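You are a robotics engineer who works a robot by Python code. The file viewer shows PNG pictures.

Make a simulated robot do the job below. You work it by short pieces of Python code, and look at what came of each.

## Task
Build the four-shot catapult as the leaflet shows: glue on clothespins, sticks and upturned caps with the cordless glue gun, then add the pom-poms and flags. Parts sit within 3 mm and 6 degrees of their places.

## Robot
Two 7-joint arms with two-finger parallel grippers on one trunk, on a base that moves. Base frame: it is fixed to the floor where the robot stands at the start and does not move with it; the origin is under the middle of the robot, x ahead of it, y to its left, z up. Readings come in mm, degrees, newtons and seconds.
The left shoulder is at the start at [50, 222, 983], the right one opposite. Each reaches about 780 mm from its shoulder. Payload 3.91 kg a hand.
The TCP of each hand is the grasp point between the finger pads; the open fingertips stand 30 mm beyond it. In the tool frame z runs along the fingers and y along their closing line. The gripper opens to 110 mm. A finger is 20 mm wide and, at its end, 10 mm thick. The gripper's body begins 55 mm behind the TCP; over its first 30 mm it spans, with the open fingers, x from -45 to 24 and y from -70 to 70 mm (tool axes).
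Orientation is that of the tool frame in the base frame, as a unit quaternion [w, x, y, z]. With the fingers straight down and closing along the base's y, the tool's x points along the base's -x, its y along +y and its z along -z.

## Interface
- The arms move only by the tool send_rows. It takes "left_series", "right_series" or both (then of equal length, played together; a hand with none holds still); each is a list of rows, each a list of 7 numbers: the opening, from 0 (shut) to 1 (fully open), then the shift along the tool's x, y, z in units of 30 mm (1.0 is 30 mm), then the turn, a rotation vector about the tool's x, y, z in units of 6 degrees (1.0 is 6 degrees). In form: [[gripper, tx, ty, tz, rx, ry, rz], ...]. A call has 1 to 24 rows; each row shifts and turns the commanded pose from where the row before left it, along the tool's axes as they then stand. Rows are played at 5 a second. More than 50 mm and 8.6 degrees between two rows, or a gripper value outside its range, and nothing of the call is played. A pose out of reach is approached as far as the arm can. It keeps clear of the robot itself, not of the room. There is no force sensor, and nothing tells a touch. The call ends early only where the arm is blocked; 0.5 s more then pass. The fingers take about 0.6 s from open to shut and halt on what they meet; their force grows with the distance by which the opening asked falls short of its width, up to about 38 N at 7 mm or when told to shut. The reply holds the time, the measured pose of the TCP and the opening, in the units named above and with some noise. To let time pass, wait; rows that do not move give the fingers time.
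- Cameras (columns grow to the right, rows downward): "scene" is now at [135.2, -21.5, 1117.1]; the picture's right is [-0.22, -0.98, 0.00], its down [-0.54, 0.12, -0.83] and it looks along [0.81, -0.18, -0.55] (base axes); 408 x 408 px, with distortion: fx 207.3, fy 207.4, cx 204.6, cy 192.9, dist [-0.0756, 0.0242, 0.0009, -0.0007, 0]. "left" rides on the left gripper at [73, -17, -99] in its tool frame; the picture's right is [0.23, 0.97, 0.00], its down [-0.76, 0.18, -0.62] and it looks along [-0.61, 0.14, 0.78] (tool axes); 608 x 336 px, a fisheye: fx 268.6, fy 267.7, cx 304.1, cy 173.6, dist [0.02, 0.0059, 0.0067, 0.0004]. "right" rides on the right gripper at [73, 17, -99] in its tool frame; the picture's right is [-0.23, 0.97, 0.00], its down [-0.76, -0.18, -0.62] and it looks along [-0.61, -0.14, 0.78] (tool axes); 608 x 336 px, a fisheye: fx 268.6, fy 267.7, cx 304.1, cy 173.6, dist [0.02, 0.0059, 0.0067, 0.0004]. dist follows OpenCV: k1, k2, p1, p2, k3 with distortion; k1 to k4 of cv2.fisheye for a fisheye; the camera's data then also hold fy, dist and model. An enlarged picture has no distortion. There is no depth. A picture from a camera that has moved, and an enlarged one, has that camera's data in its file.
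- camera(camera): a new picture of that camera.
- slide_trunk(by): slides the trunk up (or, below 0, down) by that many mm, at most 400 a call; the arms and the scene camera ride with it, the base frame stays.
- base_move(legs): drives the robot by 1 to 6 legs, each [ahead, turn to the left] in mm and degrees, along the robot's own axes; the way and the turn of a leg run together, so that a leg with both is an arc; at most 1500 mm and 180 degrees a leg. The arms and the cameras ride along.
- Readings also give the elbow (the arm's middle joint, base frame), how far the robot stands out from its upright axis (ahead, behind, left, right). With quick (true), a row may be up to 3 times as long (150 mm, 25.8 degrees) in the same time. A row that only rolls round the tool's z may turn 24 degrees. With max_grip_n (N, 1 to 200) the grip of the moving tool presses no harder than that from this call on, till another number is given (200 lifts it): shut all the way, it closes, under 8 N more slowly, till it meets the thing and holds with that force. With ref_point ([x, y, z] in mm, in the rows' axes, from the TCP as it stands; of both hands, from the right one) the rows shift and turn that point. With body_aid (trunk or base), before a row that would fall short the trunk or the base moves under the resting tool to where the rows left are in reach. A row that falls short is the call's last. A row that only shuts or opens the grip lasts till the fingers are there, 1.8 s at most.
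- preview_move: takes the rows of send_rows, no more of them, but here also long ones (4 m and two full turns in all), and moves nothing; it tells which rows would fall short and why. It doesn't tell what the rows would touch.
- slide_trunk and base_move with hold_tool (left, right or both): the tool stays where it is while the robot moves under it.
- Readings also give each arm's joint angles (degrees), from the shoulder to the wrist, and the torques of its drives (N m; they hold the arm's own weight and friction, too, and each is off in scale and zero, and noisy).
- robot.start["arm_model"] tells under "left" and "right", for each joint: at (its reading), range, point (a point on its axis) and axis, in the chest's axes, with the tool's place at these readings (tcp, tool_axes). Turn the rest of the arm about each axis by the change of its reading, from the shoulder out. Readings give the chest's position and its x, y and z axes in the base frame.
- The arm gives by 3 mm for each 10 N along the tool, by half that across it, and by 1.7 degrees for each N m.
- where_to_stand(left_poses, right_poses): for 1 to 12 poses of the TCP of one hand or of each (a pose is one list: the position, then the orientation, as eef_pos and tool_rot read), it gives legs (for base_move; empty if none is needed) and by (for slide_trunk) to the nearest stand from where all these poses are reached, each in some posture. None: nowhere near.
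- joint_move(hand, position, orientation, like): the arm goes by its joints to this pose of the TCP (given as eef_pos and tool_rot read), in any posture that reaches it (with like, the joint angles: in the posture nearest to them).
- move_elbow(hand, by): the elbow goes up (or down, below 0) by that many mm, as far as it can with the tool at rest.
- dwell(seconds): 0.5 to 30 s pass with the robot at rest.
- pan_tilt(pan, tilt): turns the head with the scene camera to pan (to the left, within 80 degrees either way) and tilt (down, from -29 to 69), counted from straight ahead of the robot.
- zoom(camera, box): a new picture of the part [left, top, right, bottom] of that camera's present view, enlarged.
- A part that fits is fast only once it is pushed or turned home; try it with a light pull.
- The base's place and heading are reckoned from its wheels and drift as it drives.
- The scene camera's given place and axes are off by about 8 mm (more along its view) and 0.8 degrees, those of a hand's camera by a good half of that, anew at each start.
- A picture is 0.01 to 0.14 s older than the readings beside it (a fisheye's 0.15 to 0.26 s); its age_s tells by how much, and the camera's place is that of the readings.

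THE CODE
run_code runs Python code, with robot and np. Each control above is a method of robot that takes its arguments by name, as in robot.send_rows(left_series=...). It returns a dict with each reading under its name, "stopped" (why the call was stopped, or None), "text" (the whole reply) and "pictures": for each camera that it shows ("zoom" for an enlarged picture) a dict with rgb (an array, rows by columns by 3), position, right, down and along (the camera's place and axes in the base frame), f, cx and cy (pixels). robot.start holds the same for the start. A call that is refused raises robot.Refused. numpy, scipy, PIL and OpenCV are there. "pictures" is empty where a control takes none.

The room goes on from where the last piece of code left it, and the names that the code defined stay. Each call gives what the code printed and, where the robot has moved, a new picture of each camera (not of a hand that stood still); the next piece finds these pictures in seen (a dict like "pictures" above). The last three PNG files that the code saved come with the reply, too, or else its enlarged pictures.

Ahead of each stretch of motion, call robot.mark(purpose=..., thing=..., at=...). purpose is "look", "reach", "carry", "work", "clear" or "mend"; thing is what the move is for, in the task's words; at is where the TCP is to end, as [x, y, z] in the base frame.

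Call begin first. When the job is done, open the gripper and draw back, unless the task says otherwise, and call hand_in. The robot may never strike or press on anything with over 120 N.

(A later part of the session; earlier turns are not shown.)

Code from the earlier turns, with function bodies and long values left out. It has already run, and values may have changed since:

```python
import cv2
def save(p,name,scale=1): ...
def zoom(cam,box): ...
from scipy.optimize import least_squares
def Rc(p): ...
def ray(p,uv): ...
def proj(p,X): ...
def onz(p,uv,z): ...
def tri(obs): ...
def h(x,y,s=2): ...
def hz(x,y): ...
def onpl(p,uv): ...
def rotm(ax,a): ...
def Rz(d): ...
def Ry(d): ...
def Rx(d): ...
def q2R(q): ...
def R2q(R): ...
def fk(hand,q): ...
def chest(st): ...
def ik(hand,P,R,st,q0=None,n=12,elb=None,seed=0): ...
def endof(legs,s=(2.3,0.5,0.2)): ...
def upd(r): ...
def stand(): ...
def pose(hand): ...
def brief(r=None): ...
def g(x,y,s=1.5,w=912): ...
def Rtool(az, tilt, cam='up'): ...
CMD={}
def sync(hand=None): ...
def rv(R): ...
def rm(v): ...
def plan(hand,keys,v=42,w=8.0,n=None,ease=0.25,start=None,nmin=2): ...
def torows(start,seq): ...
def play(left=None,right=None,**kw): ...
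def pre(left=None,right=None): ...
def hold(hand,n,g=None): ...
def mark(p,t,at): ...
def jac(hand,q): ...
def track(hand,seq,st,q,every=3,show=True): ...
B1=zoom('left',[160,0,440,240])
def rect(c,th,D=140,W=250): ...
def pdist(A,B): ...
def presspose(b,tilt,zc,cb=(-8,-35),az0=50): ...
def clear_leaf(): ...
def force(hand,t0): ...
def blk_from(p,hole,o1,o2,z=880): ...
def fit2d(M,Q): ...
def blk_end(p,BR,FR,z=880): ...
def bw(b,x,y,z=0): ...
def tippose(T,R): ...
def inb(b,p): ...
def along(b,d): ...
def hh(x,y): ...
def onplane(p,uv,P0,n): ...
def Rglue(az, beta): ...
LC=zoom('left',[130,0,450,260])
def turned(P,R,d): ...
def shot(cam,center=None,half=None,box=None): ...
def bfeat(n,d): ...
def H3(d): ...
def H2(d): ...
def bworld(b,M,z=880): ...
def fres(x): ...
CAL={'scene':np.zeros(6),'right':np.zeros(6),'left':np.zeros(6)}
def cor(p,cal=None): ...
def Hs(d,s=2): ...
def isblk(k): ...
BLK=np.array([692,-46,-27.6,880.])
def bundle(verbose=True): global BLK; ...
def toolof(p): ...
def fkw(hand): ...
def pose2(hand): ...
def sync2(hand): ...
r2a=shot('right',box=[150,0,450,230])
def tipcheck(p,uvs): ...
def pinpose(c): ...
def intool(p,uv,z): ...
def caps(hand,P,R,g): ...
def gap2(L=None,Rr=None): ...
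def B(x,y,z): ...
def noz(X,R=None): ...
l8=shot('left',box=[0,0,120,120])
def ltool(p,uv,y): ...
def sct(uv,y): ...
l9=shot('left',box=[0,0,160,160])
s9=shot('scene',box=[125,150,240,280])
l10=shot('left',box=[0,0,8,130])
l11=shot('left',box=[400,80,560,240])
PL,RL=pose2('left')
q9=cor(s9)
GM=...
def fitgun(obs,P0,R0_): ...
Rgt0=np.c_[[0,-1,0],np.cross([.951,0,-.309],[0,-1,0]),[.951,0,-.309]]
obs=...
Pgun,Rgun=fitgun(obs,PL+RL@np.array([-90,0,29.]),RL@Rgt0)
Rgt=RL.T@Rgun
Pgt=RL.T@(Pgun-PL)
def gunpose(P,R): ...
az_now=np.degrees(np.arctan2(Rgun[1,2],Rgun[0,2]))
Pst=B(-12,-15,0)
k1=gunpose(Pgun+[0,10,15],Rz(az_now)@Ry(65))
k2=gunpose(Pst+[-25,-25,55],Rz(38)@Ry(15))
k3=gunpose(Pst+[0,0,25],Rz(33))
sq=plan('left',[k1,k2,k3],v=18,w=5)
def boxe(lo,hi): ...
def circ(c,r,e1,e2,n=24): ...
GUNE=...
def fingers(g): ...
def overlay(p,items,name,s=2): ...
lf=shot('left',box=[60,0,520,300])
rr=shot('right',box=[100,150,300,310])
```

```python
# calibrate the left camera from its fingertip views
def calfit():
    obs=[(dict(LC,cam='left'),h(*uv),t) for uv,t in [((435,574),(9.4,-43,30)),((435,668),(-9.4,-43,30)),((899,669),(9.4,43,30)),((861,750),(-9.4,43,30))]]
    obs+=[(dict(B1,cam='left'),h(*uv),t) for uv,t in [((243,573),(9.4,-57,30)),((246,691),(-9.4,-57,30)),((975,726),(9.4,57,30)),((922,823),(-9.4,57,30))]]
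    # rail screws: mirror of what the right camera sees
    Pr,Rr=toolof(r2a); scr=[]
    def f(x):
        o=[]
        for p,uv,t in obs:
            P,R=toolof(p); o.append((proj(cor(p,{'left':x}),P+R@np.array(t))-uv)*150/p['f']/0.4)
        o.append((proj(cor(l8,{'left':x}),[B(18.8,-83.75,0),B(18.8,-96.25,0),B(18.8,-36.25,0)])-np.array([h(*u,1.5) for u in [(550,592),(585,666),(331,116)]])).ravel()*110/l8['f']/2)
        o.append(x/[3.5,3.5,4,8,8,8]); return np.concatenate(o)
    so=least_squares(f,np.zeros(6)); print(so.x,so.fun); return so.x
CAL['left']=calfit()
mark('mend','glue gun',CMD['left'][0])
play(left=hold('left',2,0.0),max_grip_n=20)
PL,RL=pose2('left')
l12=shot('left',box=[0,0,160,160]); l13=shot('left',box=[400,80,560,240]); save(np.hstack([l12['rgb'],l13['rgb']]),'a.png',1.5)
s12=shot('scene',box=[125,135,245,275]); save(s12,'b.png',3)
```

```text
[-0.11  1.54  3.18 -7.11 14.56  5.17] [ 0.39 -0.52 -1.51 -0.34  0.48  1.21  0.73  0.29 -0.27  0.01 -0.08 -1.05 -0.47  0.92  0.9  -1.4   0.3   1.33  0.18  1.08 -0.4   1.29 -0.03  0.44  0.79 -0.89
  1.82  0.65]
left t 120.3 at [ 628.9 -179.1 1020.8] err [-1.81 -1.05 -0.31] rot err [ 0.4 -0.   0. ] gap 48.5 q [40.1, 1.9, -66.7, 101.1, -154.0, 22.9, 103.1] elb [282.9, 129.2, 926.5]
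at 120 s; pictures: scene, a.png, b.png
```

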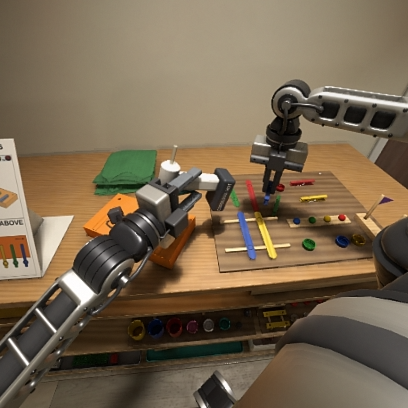

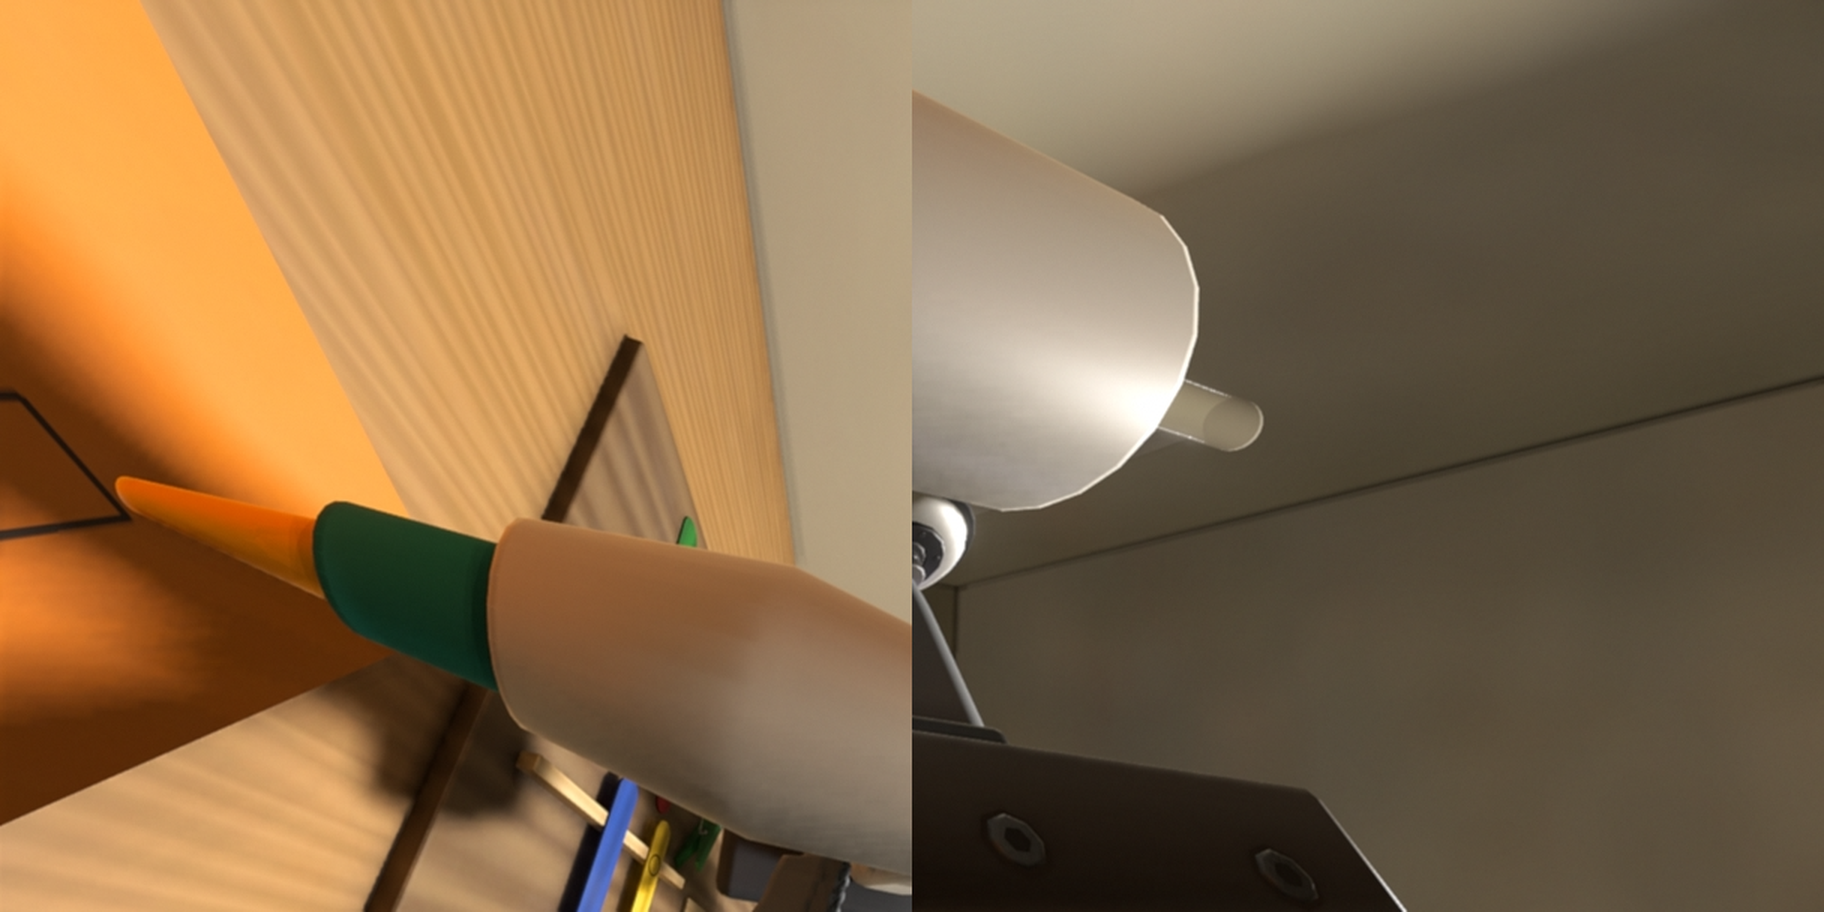

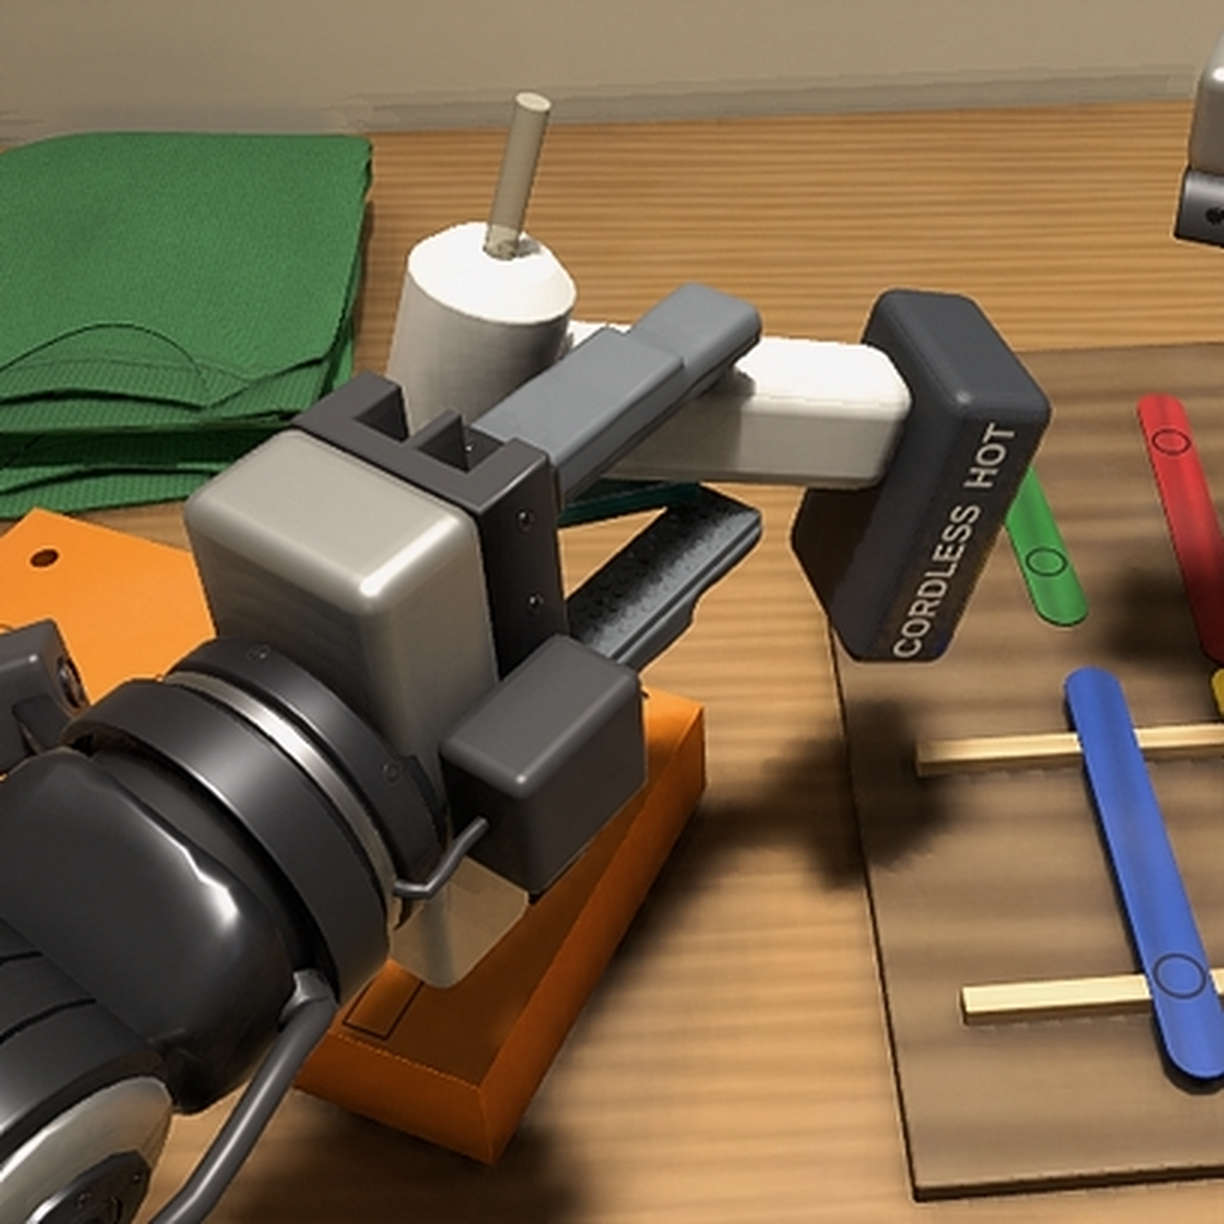

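```python
obs=[(l12,'noz',h(118,487,1.5),.6),(l13,'end',h(1233-912,425,1.5),.6),(s12,'root',h(503,249,3),1),(s12,'end',h(533,102,3),1),(s12,'rtL',h(962,398,3),.5),(s12,'rbL',h(1044,411,3),.5),(s12,'fbL',h(935,655,3),.5),(s12,'ftL',h(860,653,3),.5),(s12,'rbR',h(958,300,3),.5),(s12,'rtR',h(885,296,3),.5),(s12,'ftR',h(797,540,3),.5)]
Pgun,Rgun=fitgun(obs,Pgun,Rgun); Rgt=RL.T@Rgun; Pgt=RL.T@(Pgun-PL); print(Rgt,Pgt,'TCP in gun',-Rgt.T@Pgt,'\nup',Rgun[2],'nozzle',inb(BLK,Pgun+Rgun@GM['noz']),(Pgun+Rgun@GM['noz'])[2])
az_now=np.degrees(np.arctan2(Rgun[1,2],Rgun[0,2])); print(az_now)
Nz=Pgun+Rgun@GM['noz']
R1=Rz(az_now-15)@Ry(42); k1=gunpose(Nz+[0,0,75]-R1@GM['noz'],R1)
sq=plan('left',[k1],v=18,w=5); print(gap2(sq),min((sq[-1][0]+sq[-1][1]@(Pgt+Rgt@np.array(v)))[2] for v in GM.values()))
mark('mend','glue gun',k1[0]); play(left=sq)
s13=shot('scene',box=[115,135,245,275]); save(s13,'a.png',3)
```

```text
res [ 1.86  0.27 -2.97 -0.65 -3.73  2.03 -1.1   0.08 -1.72  1.78 -2.22  0.91 -2.66  0.59 -2.51  0.79 -1.34  2.09 -1.51  1.52 -2.36  0.88]
[[ 0.19 -0.82  0.55]
 [-0.94  0.01  0.33]
 [-0.27 -0.58 -0.77]] [-31.88 -35.14  86.9 ] TCP in gun [-3.45 24.36 95.89] 
up [-0.94  0.01  0.33] nozzle [-22.39 -72.53] 936.430210209722
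104.49154329312773
[61 62 66 70 75 80 81 81] 945.3380703357406
left t 122.4 at [ 609.3 -204.6 1049.6] err [ 0.21 -0.57 -1.32] rot err [ 0.1 -0.2  0.1] gap 47.9 q [68.7, 1.4, -76.0, 101.8, -124.5, 40.9, 88.1] elb [353.6, 169.7, 1046.4]
at 122 s; pictures: scene, left, a.png
```

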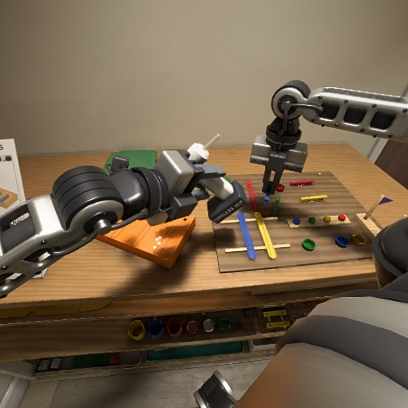

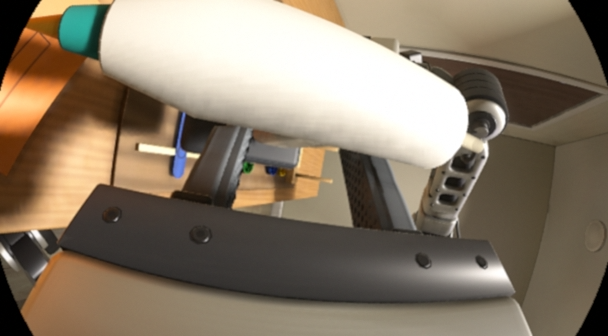

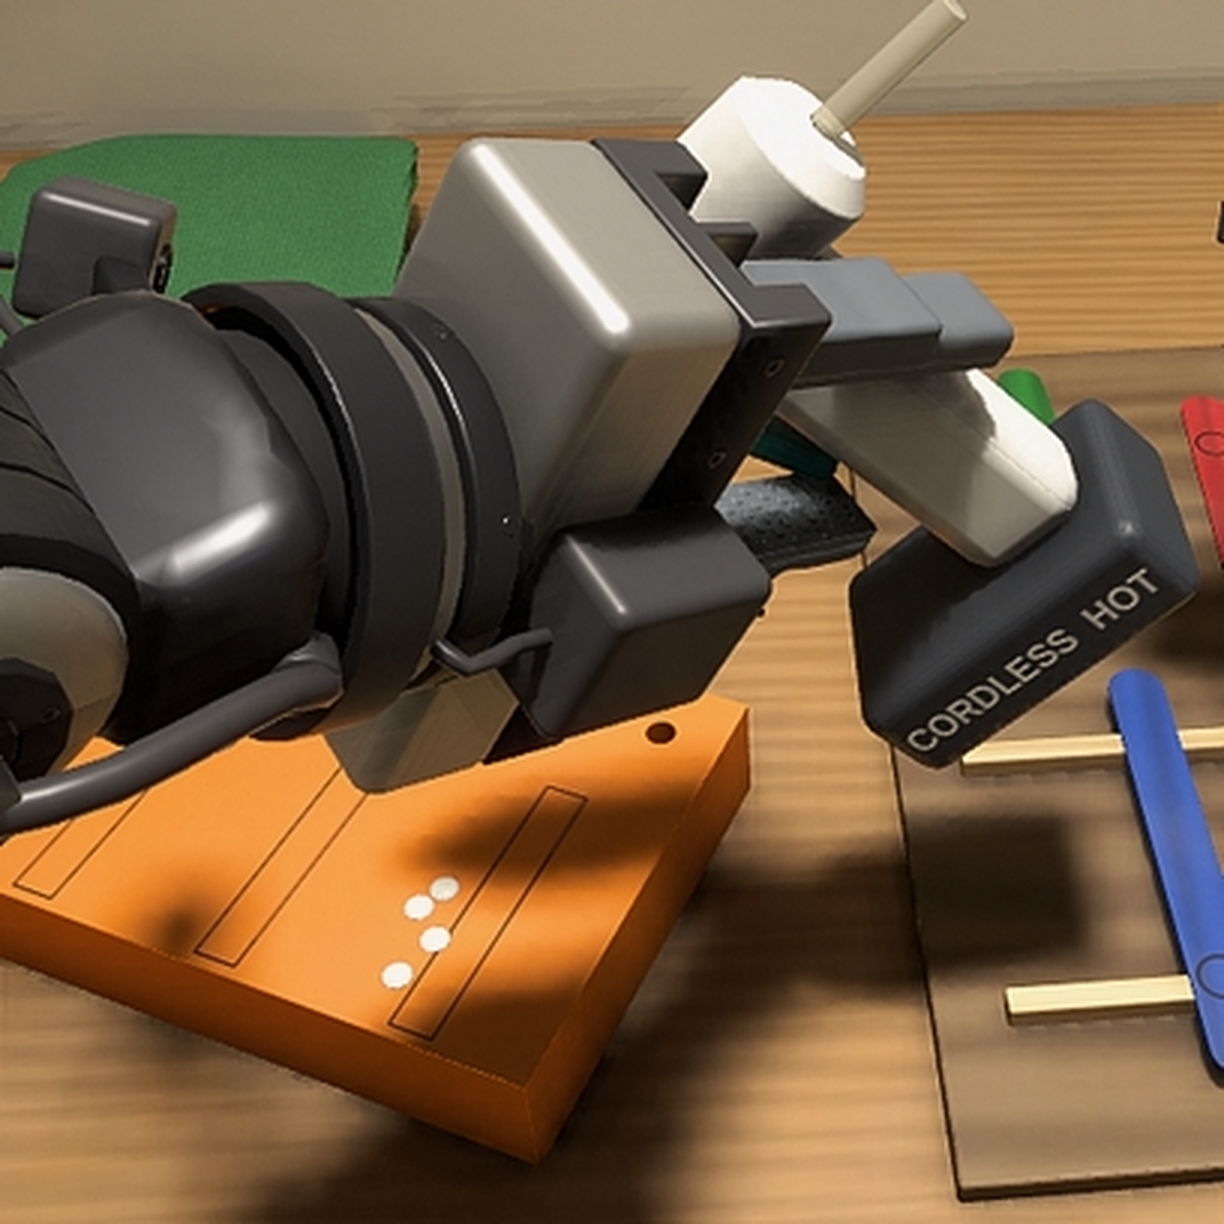

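```python
s14=shot('scene',center=B(-38,-78,0),half=17); save(s14,'a.png',3)
for u in [(397,975),(435,939),(418,907),(444,889)]: print(inb(BLK,onz(cor(s13),h(*u,3),881)))
PL,RL=pose2('left'); Pg_,Rg_=PL+RL@Pgt,RL@Rgt
overlay(s13,[(GUNE,Pg_,Rg_,(255,255,0))],'b.png',3)
l14=shot('left',box=[0,0,160,160]); save(l14,'c.png',1)
```

```text
[-53.74 -78.17]
[-40.25 -81.51]
[-32.88 -71.74]
[-25.06 -75.18]
at 122 s; pictures: a.png, b.png, c.png
```

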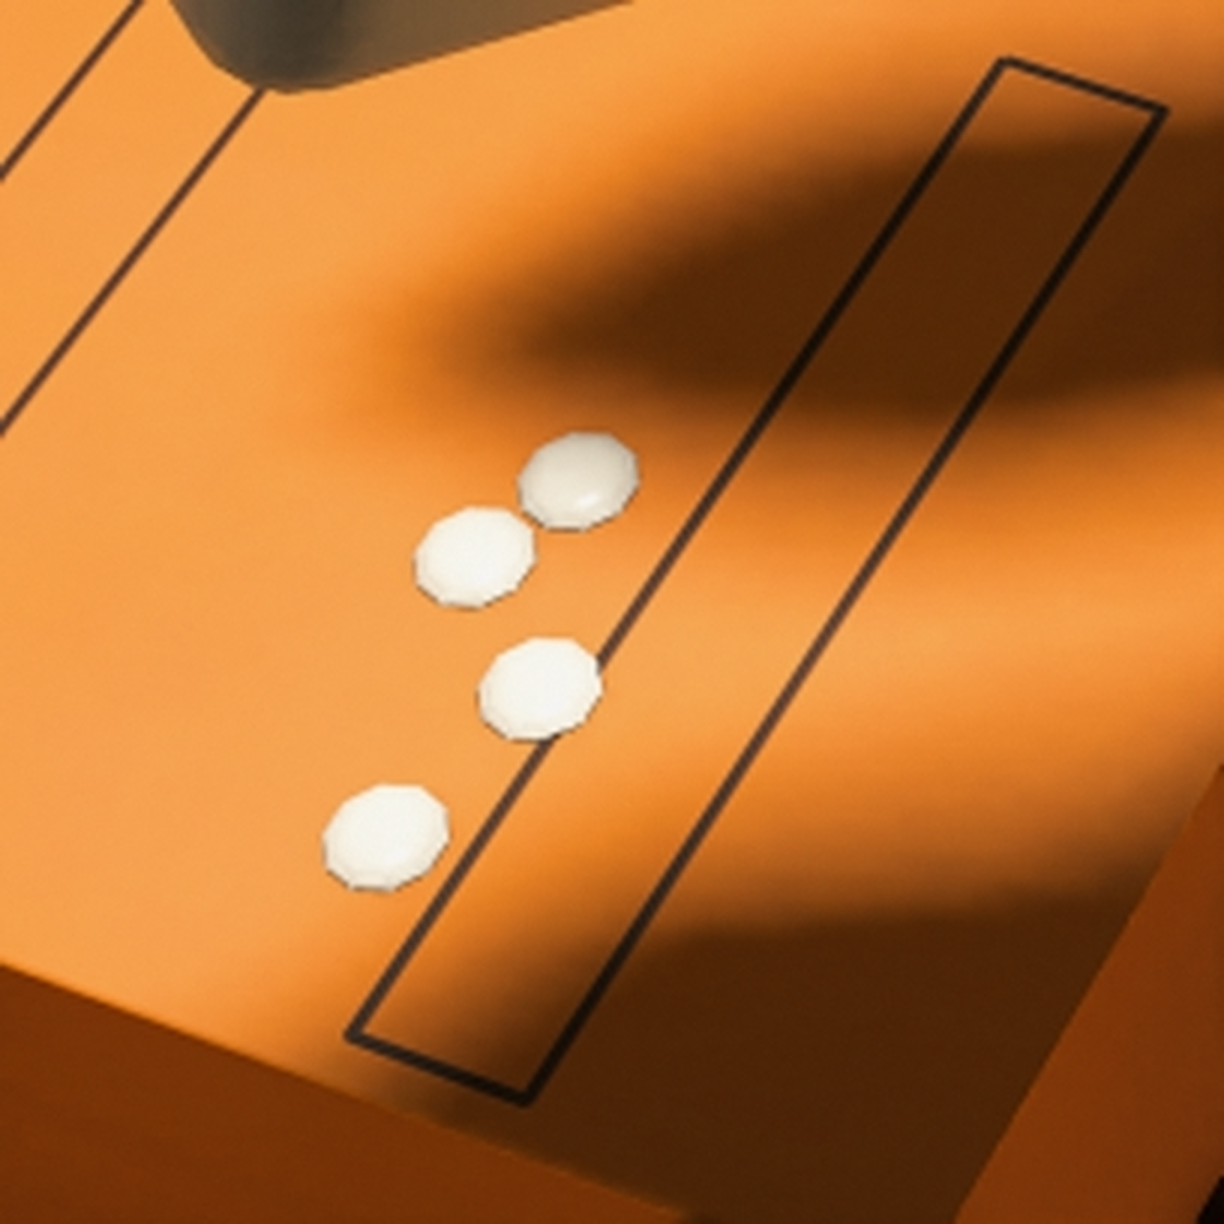

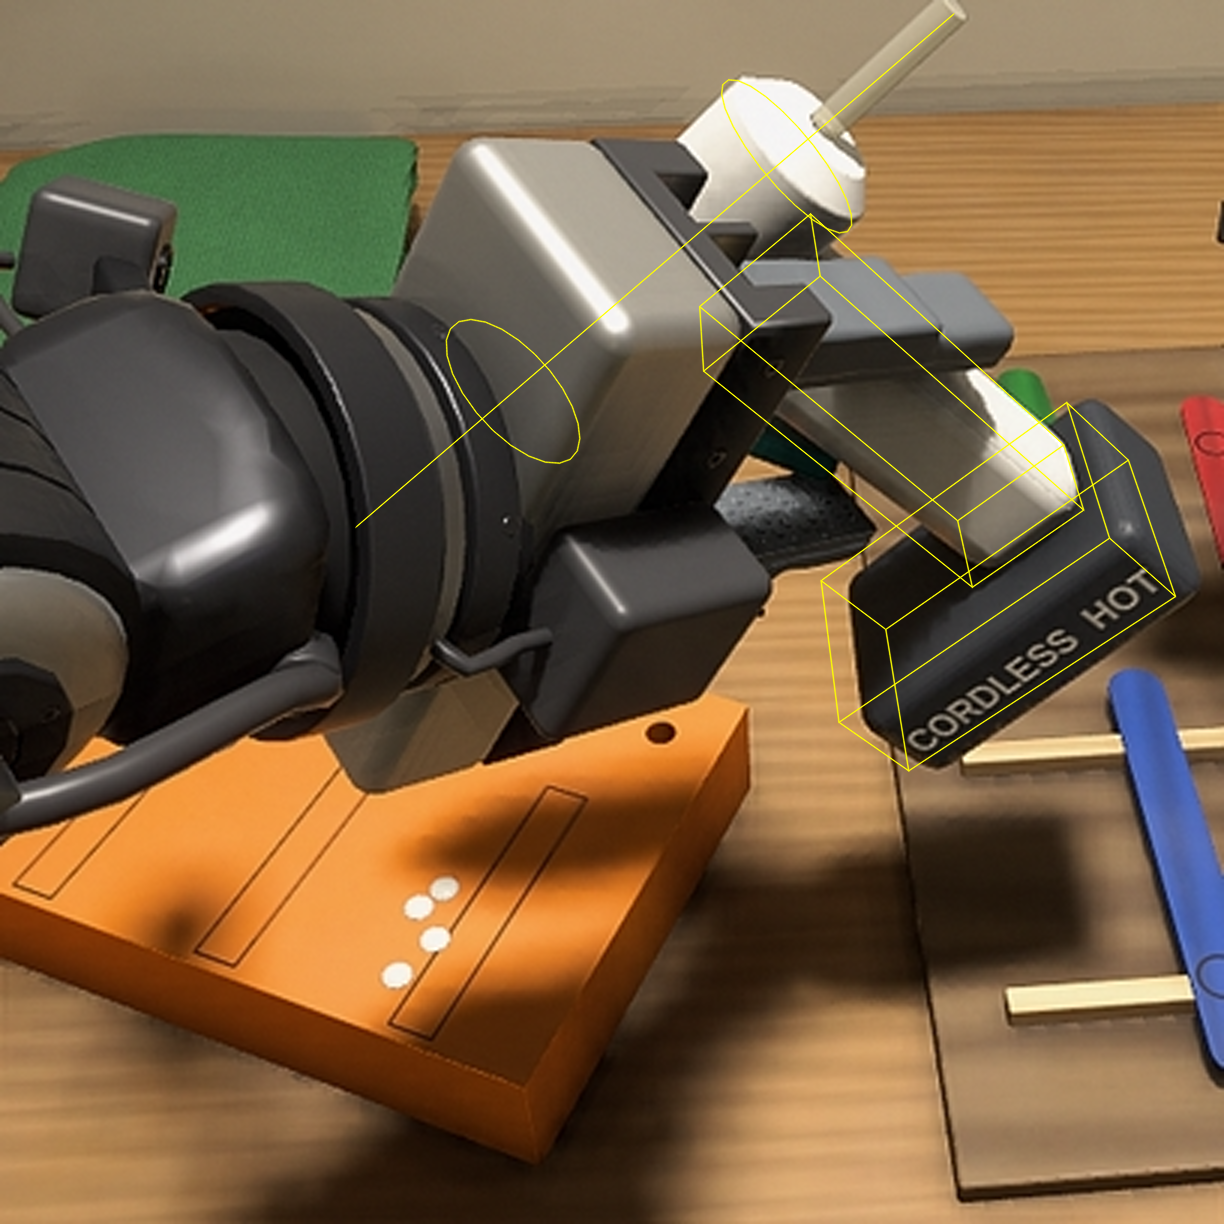

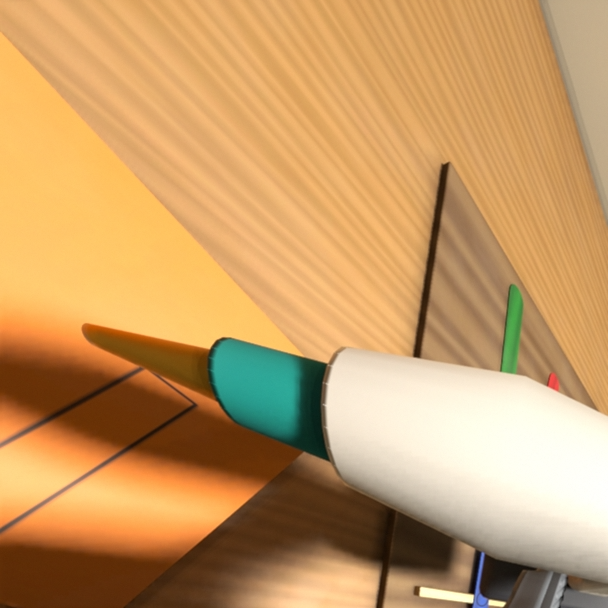

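```python
GM['noz']=(99,0,135)
obs=[(l14,'noz',(84,329),.6),(s13,'root',h(832,128,3),1),(s13,'end',h(955,6,3),1),(s13,'rtL',h(1127,528,3),.5),(s13,'rbL',h(1193,588,3),.5),(s13,'fbL',h(932,764,3),.5),(s13,'ftL',h(872,712,3),.5),(s13,'rbR',h(1157,455,3),.5),(s13,'rtR',h(1095,405,3),.5),(s13,'ftR',h(856,580,3),.5)]
Pg_,Rg_=fitgun(obs,Pg_,Rg_); Rgt=RL.T@Rg_; Pgt=RL.T@(Pg_-PL); Nz=Pg_+Rg_@GM['noz']; print(inb(BLK,Nz),Nz[2],Rg_[2])
sync2('left')
R2=Rz(62); N2=B(-20,-91,0); N2[2]=1032
k=gunpose(N2-R2@GM['noz'],R2)
def nozseq(N0,R0_,N1,R1_,n):
    u=np.linspace(0,1,n+1)[1:]; u=u*u*(3-2*u)*.6+.4*u; out=[]
    for t in u:
        R=rm(t*rv(R1_@R0_.T))@R0_; tt=min(1,t*2.5); N=np.r_[N0[:2]+(N1-N0)[:2]*tt,N0[2]+(N1-N0)[2]*t]
        out.append((*gunpose(N-R@GM['noz'],R),0.0))
    return out
sq=nozseq(Nz,Rg_,N2,R2,9); pre(left=sq); print(gap2(sq))
mark('mend','glue gun',k[0]); play(left=sq)
s15=shot('scene',box=[110,135,250,290]); save(s15,'a.png',3)
```

```text
res [ 2.04  0.44 -5.1  -0.23 -0.07  0.01 -1.97  1.98 -2.9   0.85 -2.92 -0.7  -3.09  0.49 -3.33  0.71 -2.42  0.64 -2.7  -0.19]
[-24.59 -72.36] 1014.2633324467062 [-0.67 -0.02  0.74]
left 9 rows: every row is in reach
[ 81  82  86  91  94  99 101 105 109]
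left t 124.6 at [ 565.5 -201.8  989.8] err [ 1.67 -2.93  0.81] rot err [-0.1  0.5  0.3] gap 47.5 q [86.9, -2.5, -89.4, 101.9, -108.9, 54.8, 56.8] elb [378.2, 159.3, 1129.7]
at 125 s; pictures: scene, left, a.png
```

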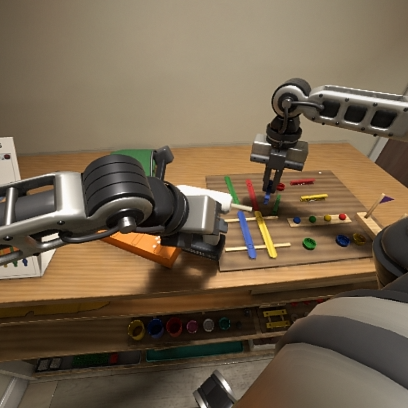

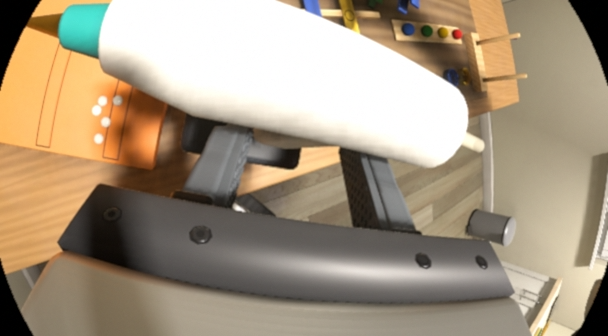

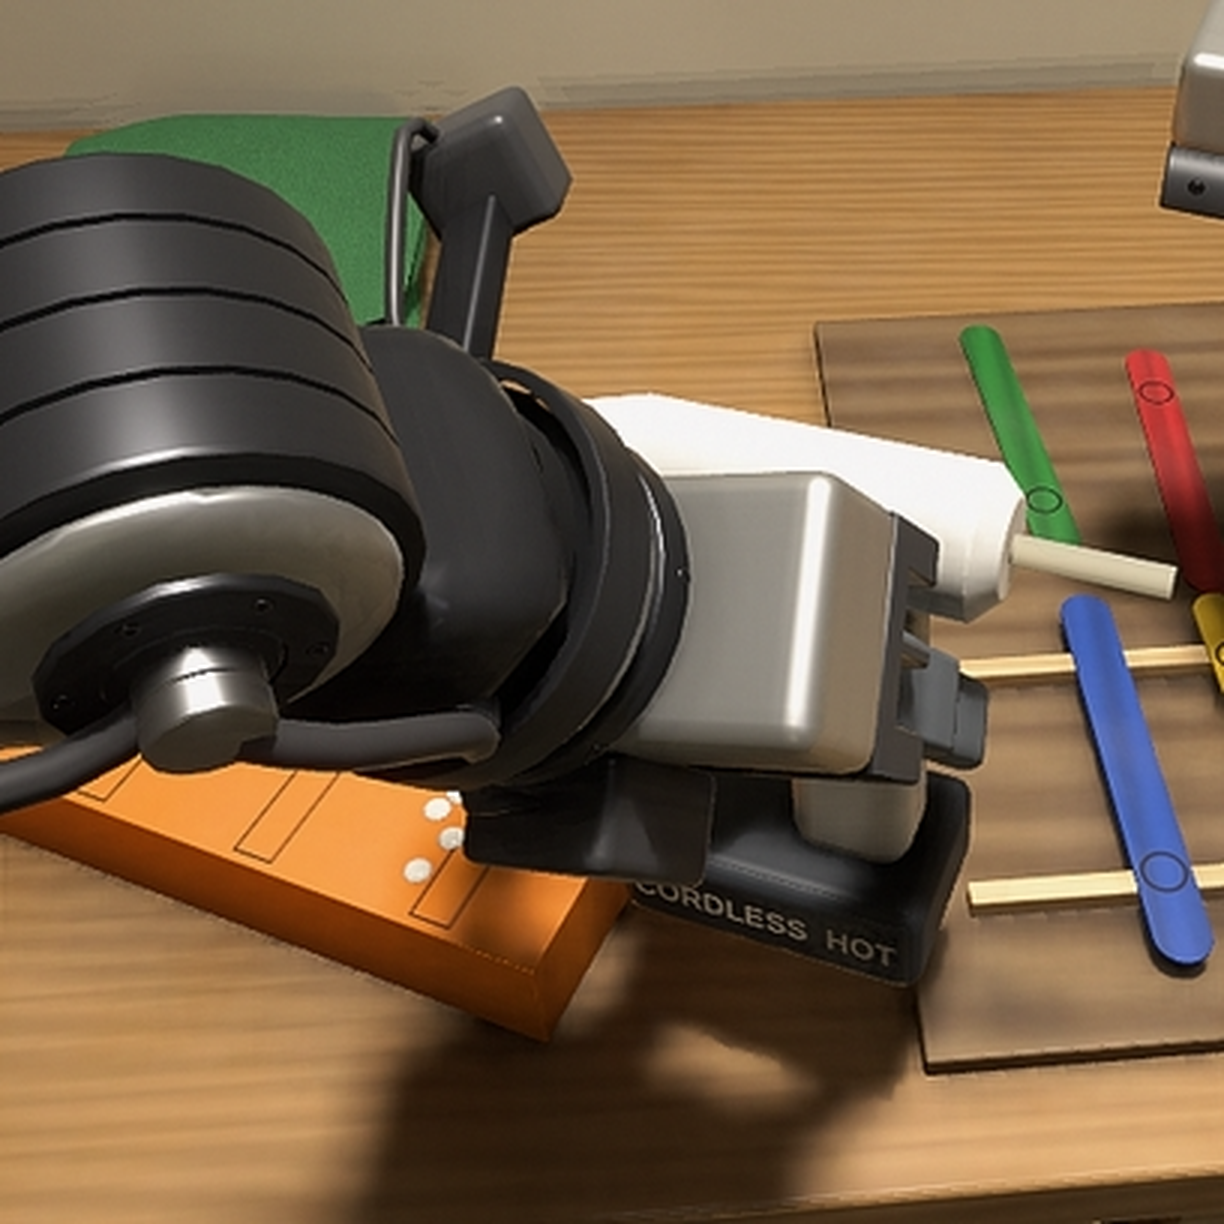

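```python
l15=shot('left',box=[20,20,330,230]); PL,RL=pose2('left'); Pg_,Rg_=PL+RL@Pgt,RL@Rgt
BE=boxe((-69.75,-125,-37.5),(69.75,125,0))
s16=shot('scene',box=[160,190,250,290])
overlay(l15,[(GUNE,Pg_,Rg_,(255,0,0)),(BE,B(0,0,0),Rz(BLK[2]),(0,0,255))],'a.png',2)
overlay(s16,[(GUNE,Pg_,Rg_,(255,255,0)),(BE,B(0,0,0),Rz(BLK[2]),(0,0,255))],'b.png',3)
print('board FL',onz(cor(s15),h(924,1060,3),850),'edge',onz(cor(s15),[h(600,1222,3),h(1220,1168,3)],842.3), 'noz',inb(BLK,Pg_+Rg_@GM['noz']))
```

```text
board FL [ 548.26 -234.15  850.  ] edge [[ 515.25 -142.52  842.3 ]
 [ 513.49 -310.65  842.3 ]] noz [-20.03 -92.93]
at 125 s; pictures: a.png, b.png
```

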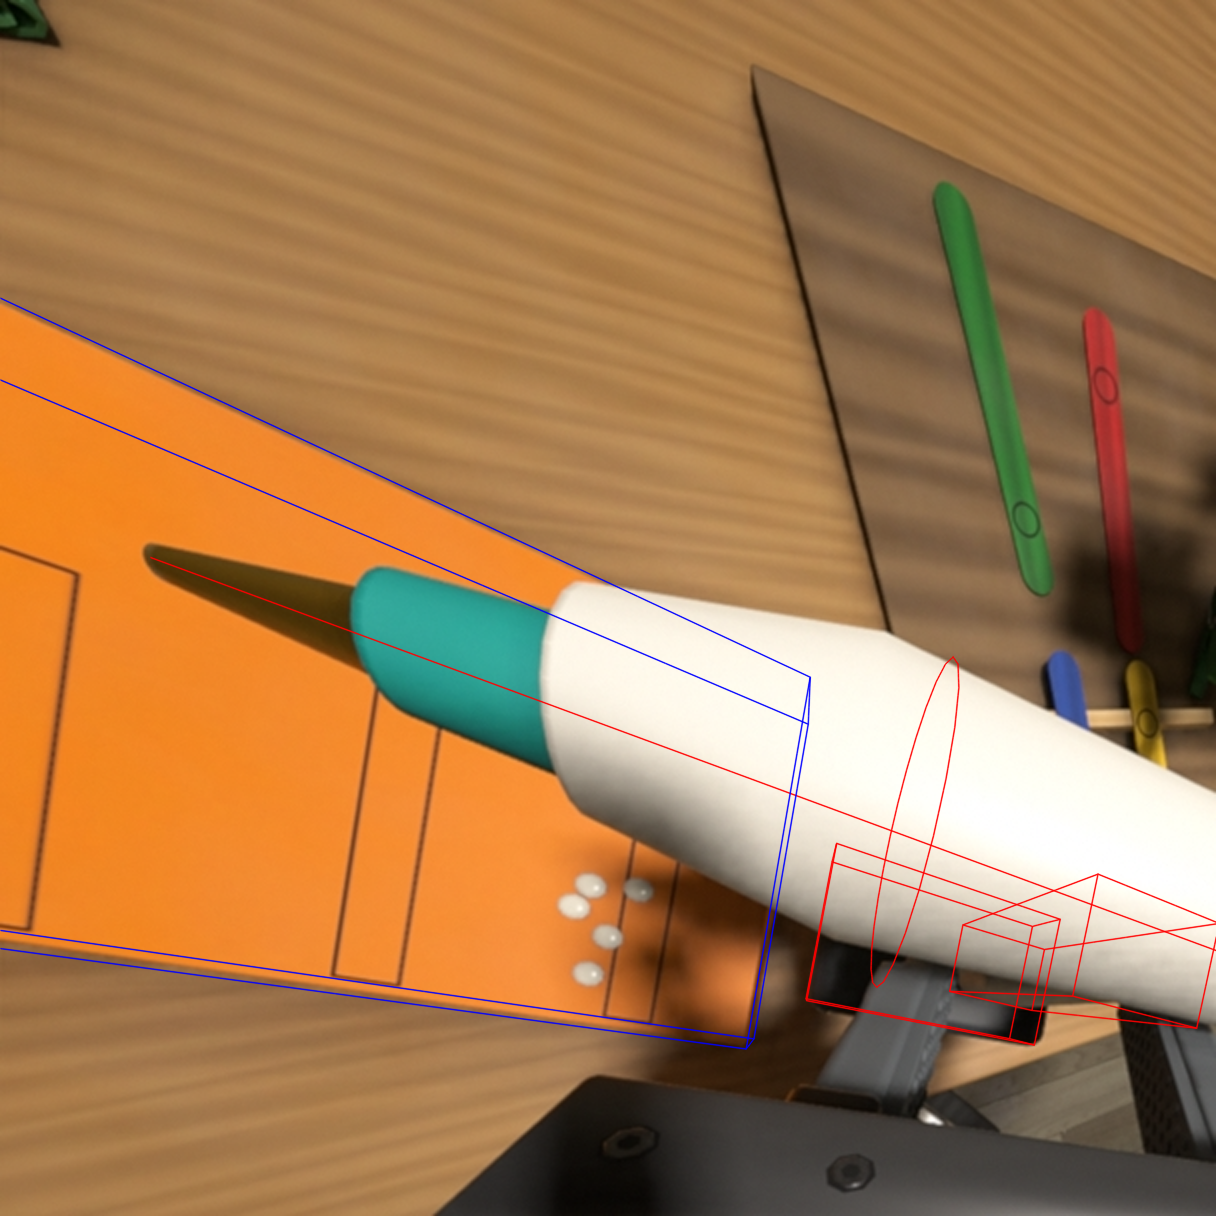

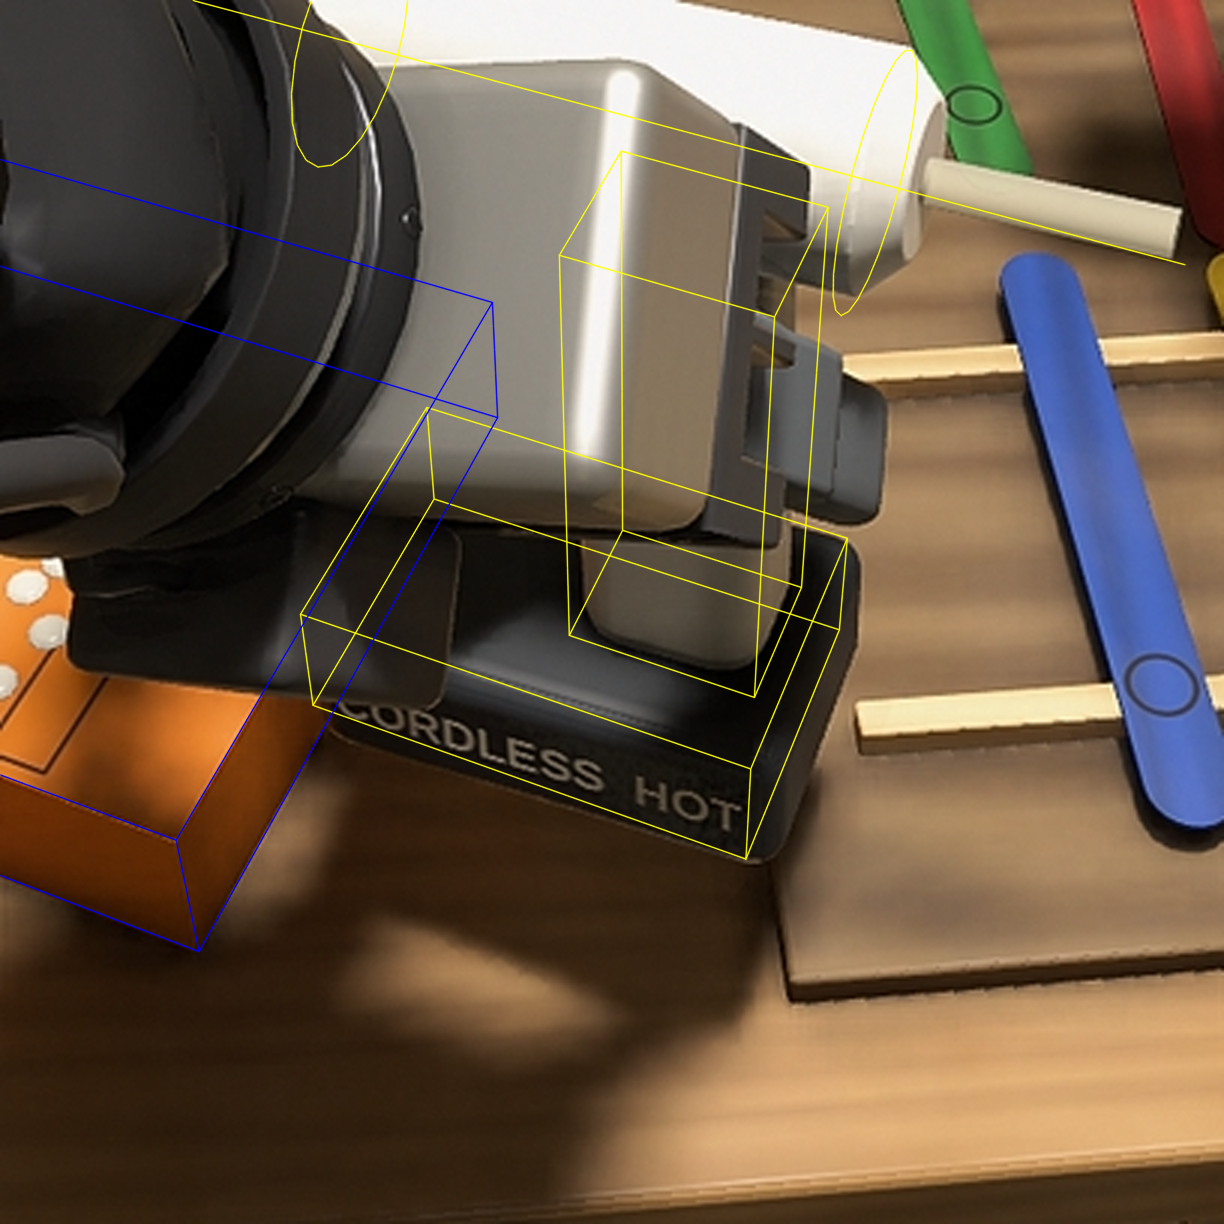

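```python
sync2('left'); PL,RL=CMD['left']; Pg_,Rg_=PL+RL@Pgt,RL@Rgt; Nz=Pg_+Rg_@GM['noz']
R3=Rz(46.5); N3=B(-27,-89.5,0); N3[2]=Nz[2]-10; N4=N3.copy(); N4[2]=842.3+135-1.5
sq=nozseq(Nz,Rg_,N3,R3,3)+nozseq(N3,R3,N4,R3,5); print(gap2(sq))
mark('mend','glue gun',sq[-1][0]); play(left=sq)
s17=shot('scene',box=[140,190,250,300]); PL,RL=pose2('left'); print(PL-CMD['left'][0])
overlay(s17,[(GUNE[:12],PL+RL@Pgt,RL@Rgt,(255,255,0))],'a.png',3)
```

```text
[122 138 148 145 141 138 135 134]
left t 126.7 at [ 539.  -172.3  937.9] err [-0.39  1.99  5.11] rot err [ 0.7 -1.4  0.1] gap 47.7 q [80.0, 5.2, -93.3, 103.9, -102.4, 48.7, 31.0] elb [354.0, 190.1, 1095.3]
[-1.64  2.03  3.8 ]
at 127 s; pictures: scene, left, a.png
```

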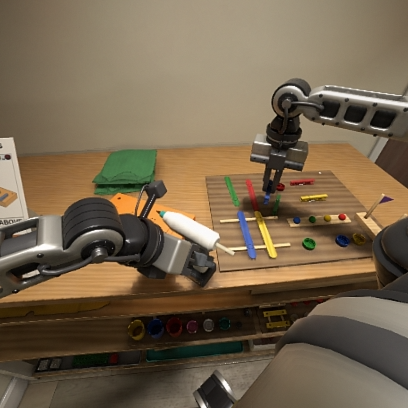

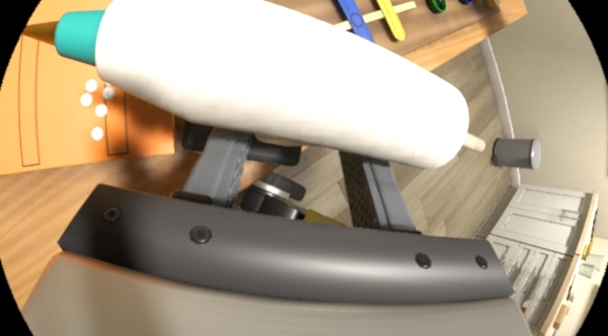

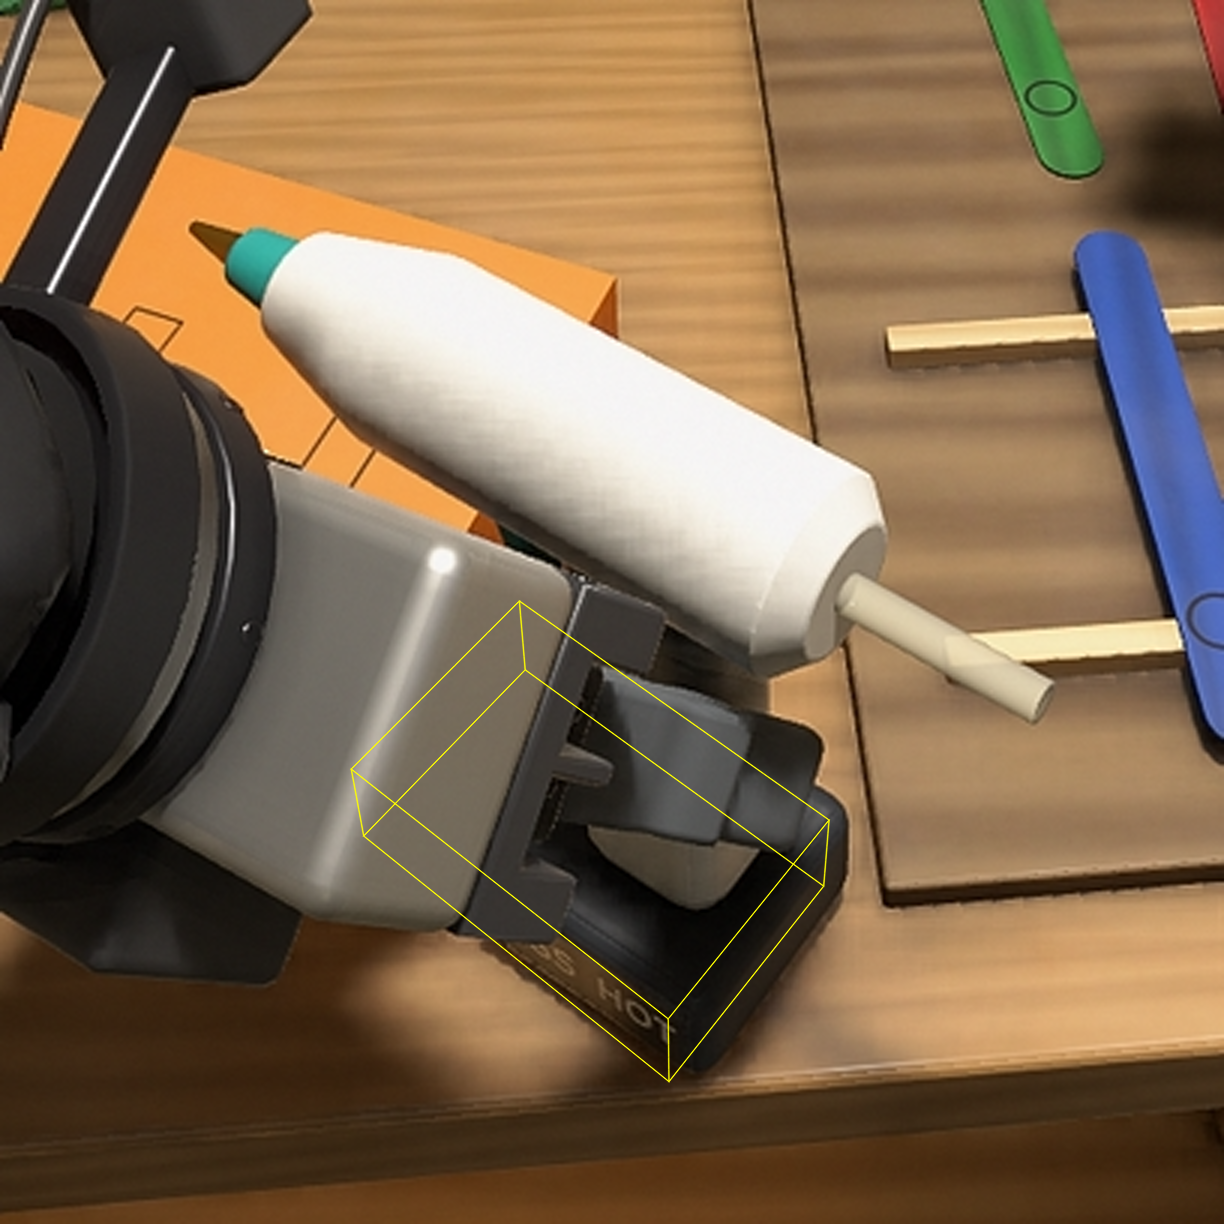

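```python
P,R=CMD['left']; P=P+[0,0,3.5]
mark('clear','glue gun',P-70*R[:,2])
play(left=[(P,R,0.0)],max_grip_n=3)
play(left=[(P-1*R[:,0],R,0.52),(P-3*R[:,0],R,0.62),(P-5*R[:,0],R,0.68)])
s18=shot('scene',box=[140,190,250,300]); save(s18,'a.png',2); print(seen.keys())
```

```text
left t 127.4 at [ 538.5 -172.4  936.7] err [-0.89  1.89  0.41] rot err [ 0.2 -0.7 -0.6] gap 48.2 q [79.9, 5.2, -92.9, 103.2, -100.6, 48.9, 29.3] elb [356.0, 194.7, 1093.8]
left t 128.6 at [ 535.6 -171.6  934. ] err [-0.14  0.67  0.46] rot err [ 0.4 -0.4 -0.5] gap 74.7 q [79.5, 5.7, -93.4, 103.9, -101.1, 48.8, 29.8] elb [356.5, 193.2, 1093.3]
dict_keys(['scene', 'right', 'left'])
at 129 s; pictures: scene, left, a.png
```

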